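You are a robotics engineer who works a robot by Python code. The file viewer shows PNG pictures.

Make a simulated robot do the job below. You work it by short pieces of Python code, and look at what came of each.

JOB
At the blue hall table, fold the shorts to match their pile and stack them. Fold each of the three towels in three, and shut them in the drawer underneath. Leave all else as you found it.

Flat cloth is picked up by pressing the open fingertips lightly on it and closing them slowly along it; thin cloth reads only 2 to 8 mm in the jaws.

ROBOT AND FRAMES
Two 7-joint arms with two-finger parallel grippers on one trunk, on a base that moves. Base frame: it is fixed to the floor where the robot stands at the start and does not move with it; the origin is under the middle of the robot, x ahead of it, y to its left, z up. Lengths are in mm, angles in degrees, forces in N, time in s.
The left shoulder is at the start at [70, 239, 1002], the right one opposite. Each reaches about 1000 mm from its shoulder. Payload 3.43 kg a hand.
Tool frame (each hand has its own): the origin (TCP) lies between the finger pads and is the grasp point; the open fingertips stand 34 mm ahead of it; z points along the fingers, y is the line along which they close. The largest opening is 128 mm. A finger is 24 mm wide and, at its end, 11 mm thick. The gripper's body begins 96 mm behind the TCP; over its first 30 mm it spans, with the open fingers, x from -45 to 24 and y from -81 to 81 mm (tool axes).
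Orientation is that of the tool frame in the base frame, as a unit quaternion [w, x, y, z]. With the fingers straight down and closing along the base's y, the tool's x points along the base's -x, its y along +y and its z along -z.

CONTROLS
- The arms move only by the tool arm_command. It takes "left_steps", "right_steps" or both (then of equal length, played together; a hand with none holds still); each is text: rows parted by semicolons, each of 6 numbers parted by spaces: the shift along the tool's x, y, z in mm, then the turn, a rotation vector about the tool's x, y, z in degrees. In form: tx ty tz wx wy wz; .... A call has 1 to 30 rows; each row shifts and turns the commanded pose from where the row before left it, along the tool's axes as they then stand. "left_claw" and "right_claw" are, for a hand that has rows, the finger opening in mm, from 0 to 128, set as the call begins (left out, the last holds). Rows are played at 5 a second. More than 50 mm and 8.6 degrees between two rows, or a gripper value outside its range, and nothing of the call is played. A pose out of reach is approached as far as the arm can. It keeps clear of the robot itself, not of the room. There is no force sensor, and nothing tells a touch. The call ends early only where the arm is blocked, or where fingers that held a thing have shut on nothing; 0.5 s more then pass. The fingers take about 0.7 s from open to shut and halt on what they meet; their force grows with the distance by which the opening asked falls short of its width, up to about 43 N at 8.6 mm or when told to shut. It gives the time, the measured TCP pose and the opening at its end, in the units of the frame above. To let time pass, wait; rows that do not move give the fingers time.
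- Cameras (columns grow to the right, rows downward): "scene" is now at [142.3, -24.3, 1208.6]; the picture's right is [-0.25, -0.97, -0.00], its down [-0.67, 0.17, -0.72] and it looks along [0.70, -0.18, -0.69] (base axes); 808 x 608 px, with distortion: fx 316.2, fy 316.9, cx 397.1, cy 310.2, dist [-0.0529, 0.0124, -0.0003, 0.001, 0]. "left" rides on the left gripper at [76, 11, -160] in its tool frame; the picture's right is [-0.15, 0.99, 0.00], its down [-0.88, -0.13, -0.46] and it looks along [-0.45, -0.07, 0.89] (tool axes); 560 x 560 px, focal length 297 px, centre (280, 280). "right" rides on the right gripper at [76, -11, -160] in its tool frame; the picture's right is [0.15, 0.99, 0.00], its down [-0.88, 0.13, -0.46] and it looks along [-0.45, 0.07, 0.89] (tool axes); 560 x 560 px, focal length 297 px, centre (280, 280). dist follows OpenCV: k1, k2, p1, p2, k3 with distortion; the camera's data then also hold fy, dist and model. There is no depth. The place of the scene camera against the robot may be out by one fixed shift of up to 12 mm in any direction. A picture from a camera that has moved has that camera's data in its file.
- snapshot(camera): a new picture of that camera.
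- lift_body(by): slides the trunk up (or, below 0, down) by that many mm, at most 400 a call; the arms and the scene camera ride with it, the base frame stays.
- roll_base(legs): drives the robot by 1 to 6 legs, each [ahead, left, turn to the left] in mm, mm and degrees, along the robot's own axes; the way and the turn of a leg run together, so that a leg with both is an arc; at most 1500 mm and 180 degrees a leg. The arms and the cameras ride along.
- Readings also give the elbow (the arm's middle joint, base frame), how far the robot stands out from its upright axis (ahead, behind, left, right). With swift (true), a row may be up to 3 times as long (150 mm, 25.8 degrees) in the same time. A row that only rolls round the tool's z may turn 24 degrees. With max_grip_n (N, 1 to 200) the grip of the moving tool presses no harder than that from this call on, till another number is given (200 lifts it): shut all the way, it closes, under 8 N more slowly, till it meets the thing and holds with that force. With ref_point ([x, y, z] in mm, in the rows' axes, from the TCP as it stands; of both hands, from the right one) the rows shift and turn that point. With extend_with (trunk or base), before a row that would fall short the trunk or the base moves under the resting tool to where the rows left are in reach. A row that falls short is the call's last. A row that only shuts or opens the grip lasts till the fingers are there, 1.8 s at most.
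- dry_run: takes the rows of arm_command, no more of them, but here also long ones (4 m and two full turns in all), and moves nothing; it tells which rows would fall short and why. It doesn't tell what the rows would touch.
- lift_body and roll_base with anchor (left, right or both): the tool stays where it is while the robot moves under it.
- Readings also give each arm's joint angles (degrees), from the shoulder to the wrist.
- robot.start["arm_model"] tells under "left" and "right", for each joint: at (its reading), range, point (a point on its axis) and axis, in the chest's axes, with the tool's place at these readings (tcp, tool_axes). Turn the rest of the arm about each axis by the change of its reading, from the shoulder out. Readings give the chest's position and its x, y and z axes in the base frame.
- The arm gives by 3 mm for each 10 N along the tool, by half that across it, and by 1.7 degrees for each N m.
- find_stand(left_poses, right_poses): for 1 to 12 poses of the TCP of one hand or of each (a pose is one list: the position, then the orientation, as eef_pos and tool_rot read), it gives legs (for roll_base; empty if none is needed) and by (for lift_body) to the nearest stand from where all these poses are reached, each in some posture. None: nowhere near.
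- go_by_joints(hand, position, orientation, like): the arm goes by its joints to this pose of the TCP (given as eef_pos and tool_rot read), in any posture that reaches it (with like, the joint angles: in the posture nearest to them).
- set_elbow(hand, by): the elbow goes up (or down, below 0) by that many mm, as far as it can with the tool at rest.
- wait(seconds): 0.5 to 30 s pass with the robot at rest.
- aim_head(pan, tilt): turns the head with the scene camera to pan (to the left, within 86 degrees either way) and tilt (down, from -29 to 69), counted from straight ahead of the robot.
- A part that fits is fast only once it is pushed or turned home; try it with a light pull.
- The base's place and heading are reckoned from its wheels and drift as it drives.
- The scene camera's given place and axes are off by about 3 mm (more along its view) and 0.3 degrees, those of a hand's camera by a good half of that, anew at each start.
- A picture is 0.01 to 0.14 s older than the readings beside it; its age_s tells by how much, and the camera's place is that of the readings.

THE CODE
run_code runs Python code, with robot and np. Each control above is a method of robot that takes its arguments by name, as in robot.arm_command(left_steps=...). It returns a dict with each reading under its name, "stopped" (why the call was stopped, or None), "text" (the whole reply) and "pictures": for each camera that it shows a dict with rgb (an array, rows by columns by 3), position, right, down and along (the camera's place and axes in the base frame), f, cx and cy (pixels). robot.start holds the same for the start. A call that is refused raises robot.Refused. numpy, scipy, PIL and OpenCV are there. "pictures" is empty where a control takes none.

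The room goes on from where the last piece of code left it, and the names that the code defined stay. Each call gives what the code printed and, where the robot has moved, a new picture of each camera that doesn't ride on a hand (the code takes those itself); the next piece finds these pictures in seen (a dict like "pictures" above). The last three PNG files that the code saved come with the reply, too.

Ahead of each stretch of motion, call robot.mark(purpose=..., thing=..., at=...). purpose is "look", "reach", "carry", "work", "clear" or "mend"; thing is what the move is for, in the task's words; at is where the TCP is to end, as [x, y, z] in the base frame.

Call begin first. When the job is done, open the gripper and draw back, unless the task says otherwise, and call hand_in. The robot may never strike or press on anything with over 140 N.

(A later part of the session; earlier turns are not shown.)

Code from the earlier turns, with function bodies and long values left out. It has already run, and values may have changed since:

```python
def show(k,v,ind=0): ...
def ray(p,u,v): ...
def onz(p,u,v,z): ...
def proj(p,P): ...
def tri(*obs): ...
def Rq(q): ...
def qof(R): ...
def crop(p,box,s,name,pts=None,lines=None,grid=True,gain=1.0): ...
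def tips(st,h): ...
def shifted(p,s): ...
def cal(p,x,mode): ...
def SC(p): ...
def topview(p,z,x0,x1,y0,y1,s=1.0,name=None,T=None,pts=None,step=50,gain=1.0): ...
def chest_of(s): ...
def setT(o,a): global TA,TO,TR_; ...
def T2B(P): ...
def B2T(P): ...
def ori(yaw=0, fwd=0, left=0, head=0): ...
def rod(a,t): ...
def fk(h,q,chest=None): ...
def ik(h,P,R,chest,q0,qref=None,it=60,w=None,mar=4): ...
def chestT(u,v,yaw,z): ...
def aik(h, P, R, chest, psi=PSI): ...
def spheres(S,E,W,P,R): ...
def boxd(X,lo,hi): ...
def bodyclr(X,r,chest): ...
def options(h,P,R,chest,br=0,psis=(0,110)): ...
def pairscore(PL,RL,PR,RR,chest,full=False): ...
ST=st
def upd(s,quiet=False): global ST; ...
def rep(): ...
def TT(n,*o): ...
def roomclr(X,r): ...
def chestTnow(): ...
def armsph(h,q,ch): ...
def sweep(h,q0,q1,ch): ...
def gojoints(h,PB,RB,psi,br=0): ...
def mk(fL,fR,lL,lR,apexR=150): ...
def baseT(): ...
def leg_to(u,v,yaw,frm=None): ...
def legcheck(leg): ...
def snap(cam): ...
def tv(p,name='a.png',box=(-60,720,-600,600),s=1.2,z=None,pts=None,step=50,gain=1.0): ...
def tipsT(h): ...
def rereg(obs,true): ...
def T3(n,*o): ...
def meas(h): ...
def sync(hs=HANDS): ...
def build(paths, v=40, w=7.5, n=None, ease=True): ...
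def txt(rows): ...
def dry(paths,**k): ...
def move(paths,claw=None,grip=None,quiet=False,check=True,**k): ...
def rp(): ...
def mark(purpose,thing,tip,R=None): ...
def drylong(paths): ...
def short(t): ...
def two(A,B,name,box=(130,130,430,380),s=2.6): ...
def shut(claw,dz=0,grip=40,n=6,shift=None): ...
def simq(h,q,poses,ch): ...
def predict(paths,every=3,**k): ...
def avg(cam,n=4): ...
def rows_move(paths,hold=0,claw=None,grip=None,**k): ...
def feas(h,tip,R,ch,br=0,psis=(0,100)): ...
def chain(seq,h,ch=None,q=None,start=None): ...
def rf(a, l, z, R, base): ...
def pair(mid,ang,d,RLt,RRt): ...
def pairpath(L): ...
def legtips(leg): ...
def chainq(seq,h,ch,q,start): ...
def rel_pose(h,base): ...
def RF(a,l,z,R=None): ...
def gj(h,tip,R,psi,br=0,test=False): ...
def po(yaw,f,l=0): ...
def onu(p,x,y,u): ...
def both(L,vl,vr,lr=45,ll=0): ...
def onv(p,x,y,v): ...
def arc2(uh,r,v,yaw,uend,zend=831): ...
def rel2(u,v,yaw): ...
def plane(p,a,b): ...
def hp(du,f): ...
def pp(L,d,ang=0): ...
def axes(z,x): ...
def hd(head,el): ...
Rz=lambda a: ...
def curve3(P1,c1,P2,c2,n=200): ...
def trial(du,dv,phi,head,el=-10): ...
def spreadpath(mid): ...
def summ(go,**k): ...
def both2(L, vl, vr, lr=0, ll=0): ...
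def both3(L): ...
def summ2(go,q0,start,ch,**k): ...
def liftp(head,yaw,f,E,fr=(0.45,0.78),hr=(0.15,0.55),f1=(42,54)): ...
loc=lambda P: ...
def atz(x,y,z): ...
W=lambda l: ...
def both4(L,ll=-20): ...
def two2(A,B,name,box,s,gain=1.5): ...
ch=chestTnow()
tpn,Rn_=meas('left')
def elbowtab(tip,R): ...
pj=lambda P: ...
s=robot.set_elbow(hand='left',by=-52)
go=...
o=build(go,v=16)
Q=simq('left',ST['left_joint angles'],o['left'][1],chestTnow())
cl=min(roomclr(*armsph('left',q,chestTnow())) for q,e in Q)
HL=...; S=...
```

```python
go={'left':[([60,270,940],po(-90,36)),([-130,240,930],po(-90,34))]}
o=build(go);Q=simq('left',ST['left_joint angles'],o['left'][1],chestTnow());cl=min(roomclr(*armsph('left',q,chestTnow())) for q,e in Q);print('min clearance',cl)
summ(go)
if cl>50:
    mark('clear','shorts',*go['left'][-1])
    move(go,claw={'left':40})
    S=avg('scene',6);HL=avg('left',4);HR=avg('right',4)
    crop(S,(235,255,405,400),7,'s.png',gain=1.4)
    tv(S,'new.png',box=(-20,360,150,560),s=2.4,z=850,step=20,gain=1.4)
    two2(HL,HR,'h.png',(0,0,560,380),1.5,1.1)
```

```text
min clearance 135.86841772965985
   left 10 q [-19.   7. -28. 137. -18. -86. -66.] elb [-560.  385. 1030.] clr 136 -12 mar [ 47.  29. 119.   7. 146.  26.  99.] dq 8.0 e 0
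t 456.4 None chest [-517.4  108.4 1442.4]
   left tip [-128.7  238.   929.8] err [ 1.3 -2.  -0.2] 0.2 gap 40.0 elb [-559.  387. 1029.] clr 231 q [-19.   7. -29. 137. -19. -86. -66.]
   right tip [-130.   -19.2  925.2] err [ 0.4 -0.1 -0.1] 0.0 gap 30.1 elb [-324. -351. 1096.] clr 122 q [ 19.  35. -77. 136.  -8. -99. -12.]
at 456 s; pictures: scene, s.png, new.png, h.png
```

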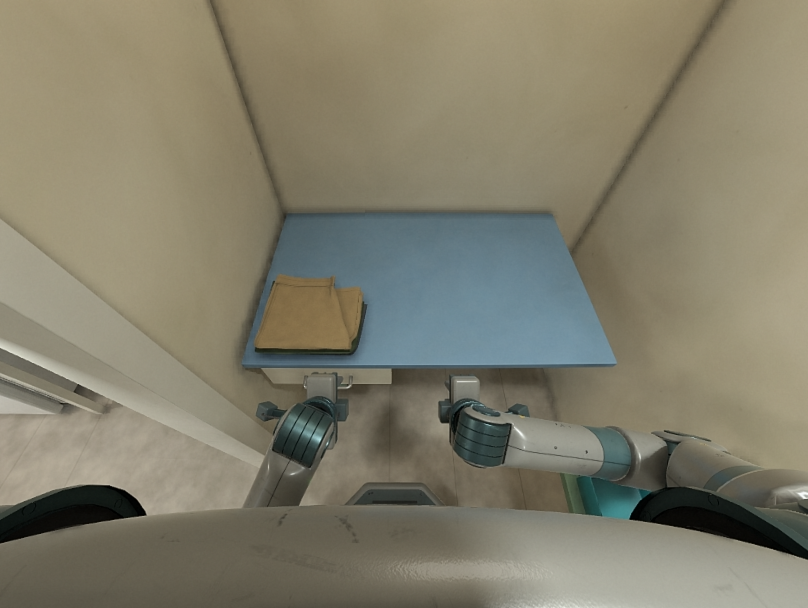

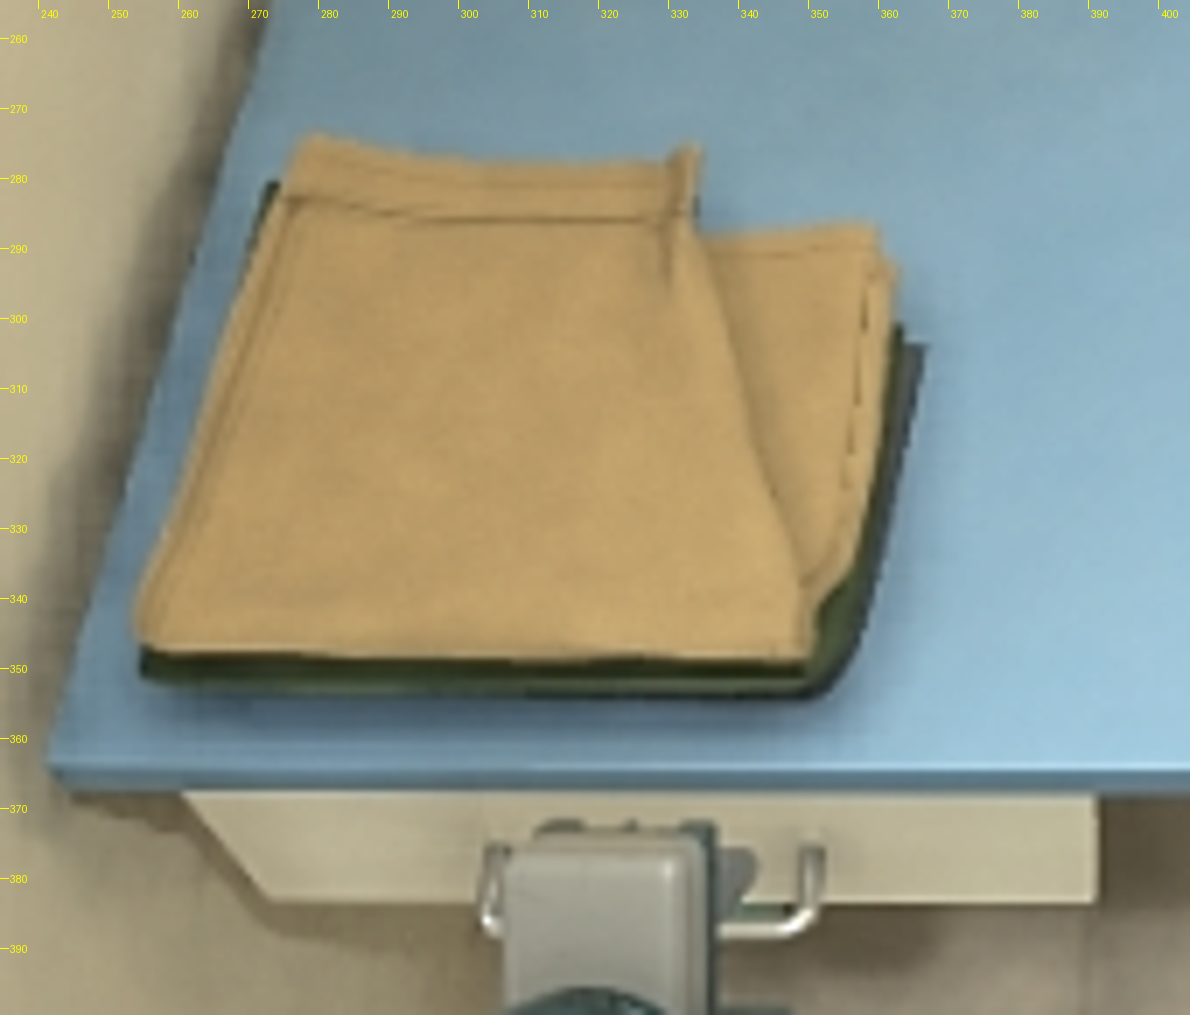

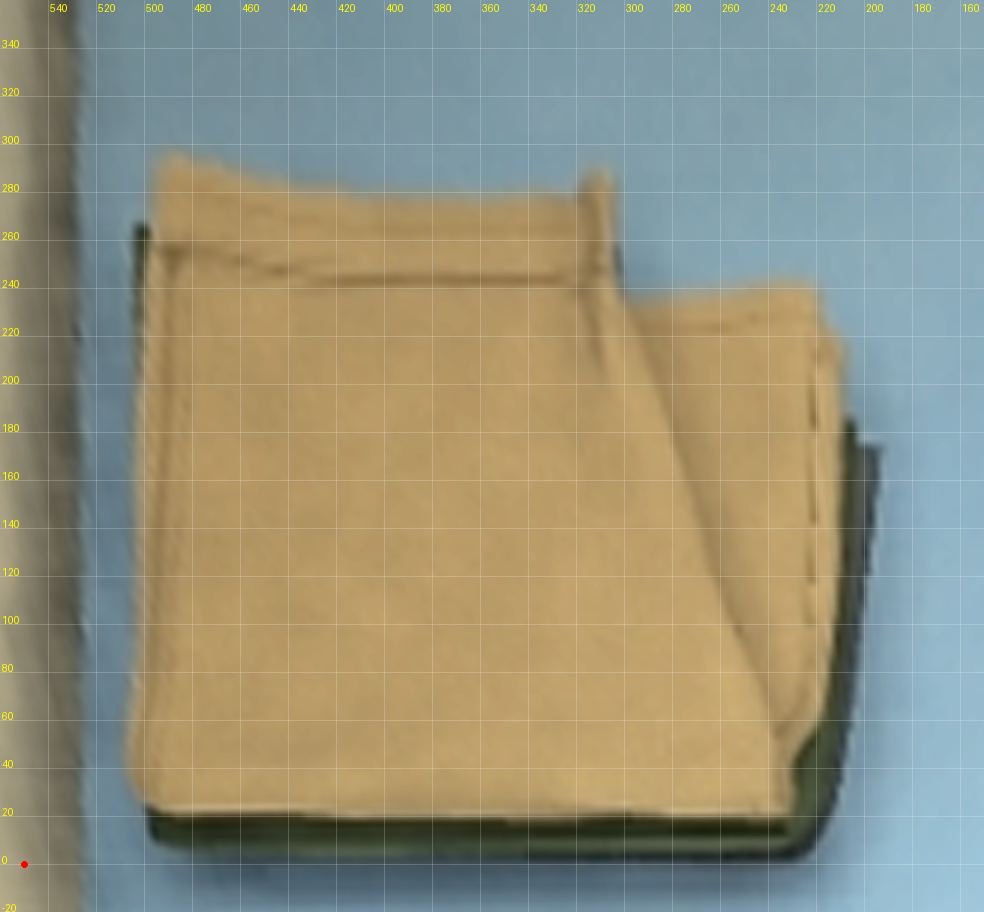

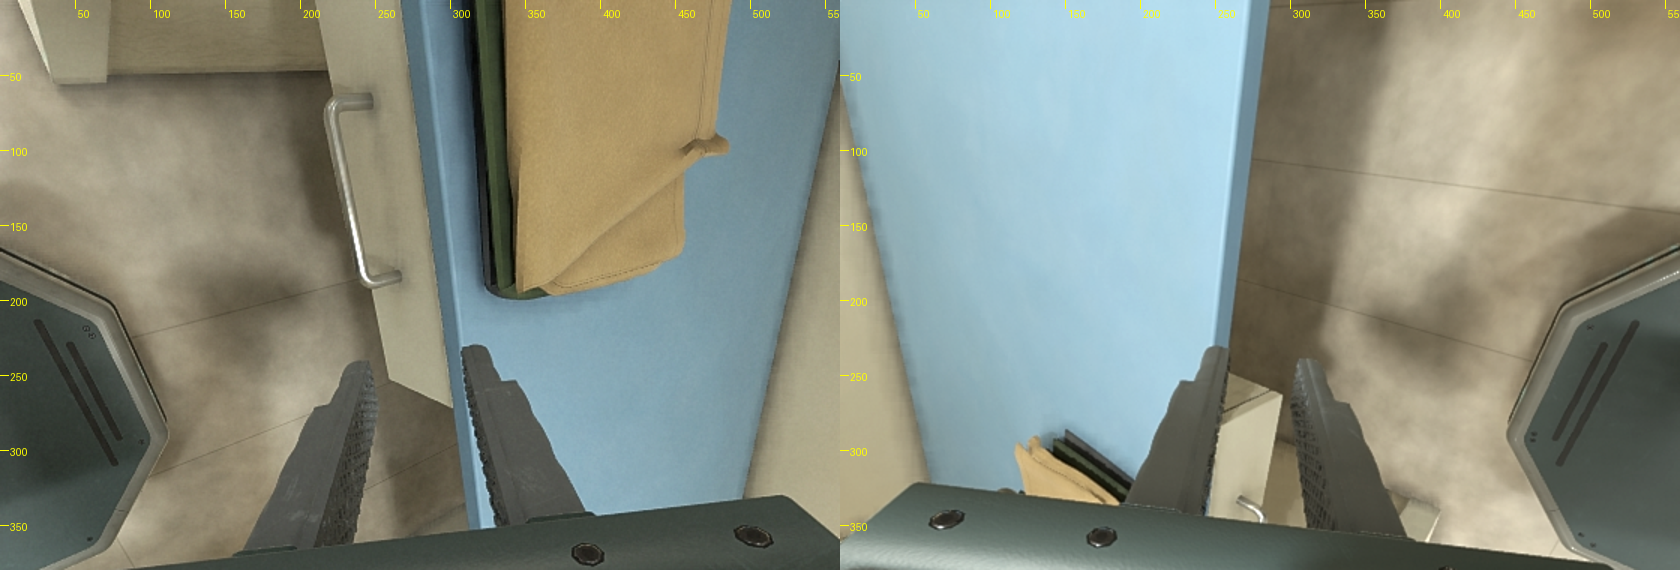

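Request:
hand_in()

```text
Handed in.
```

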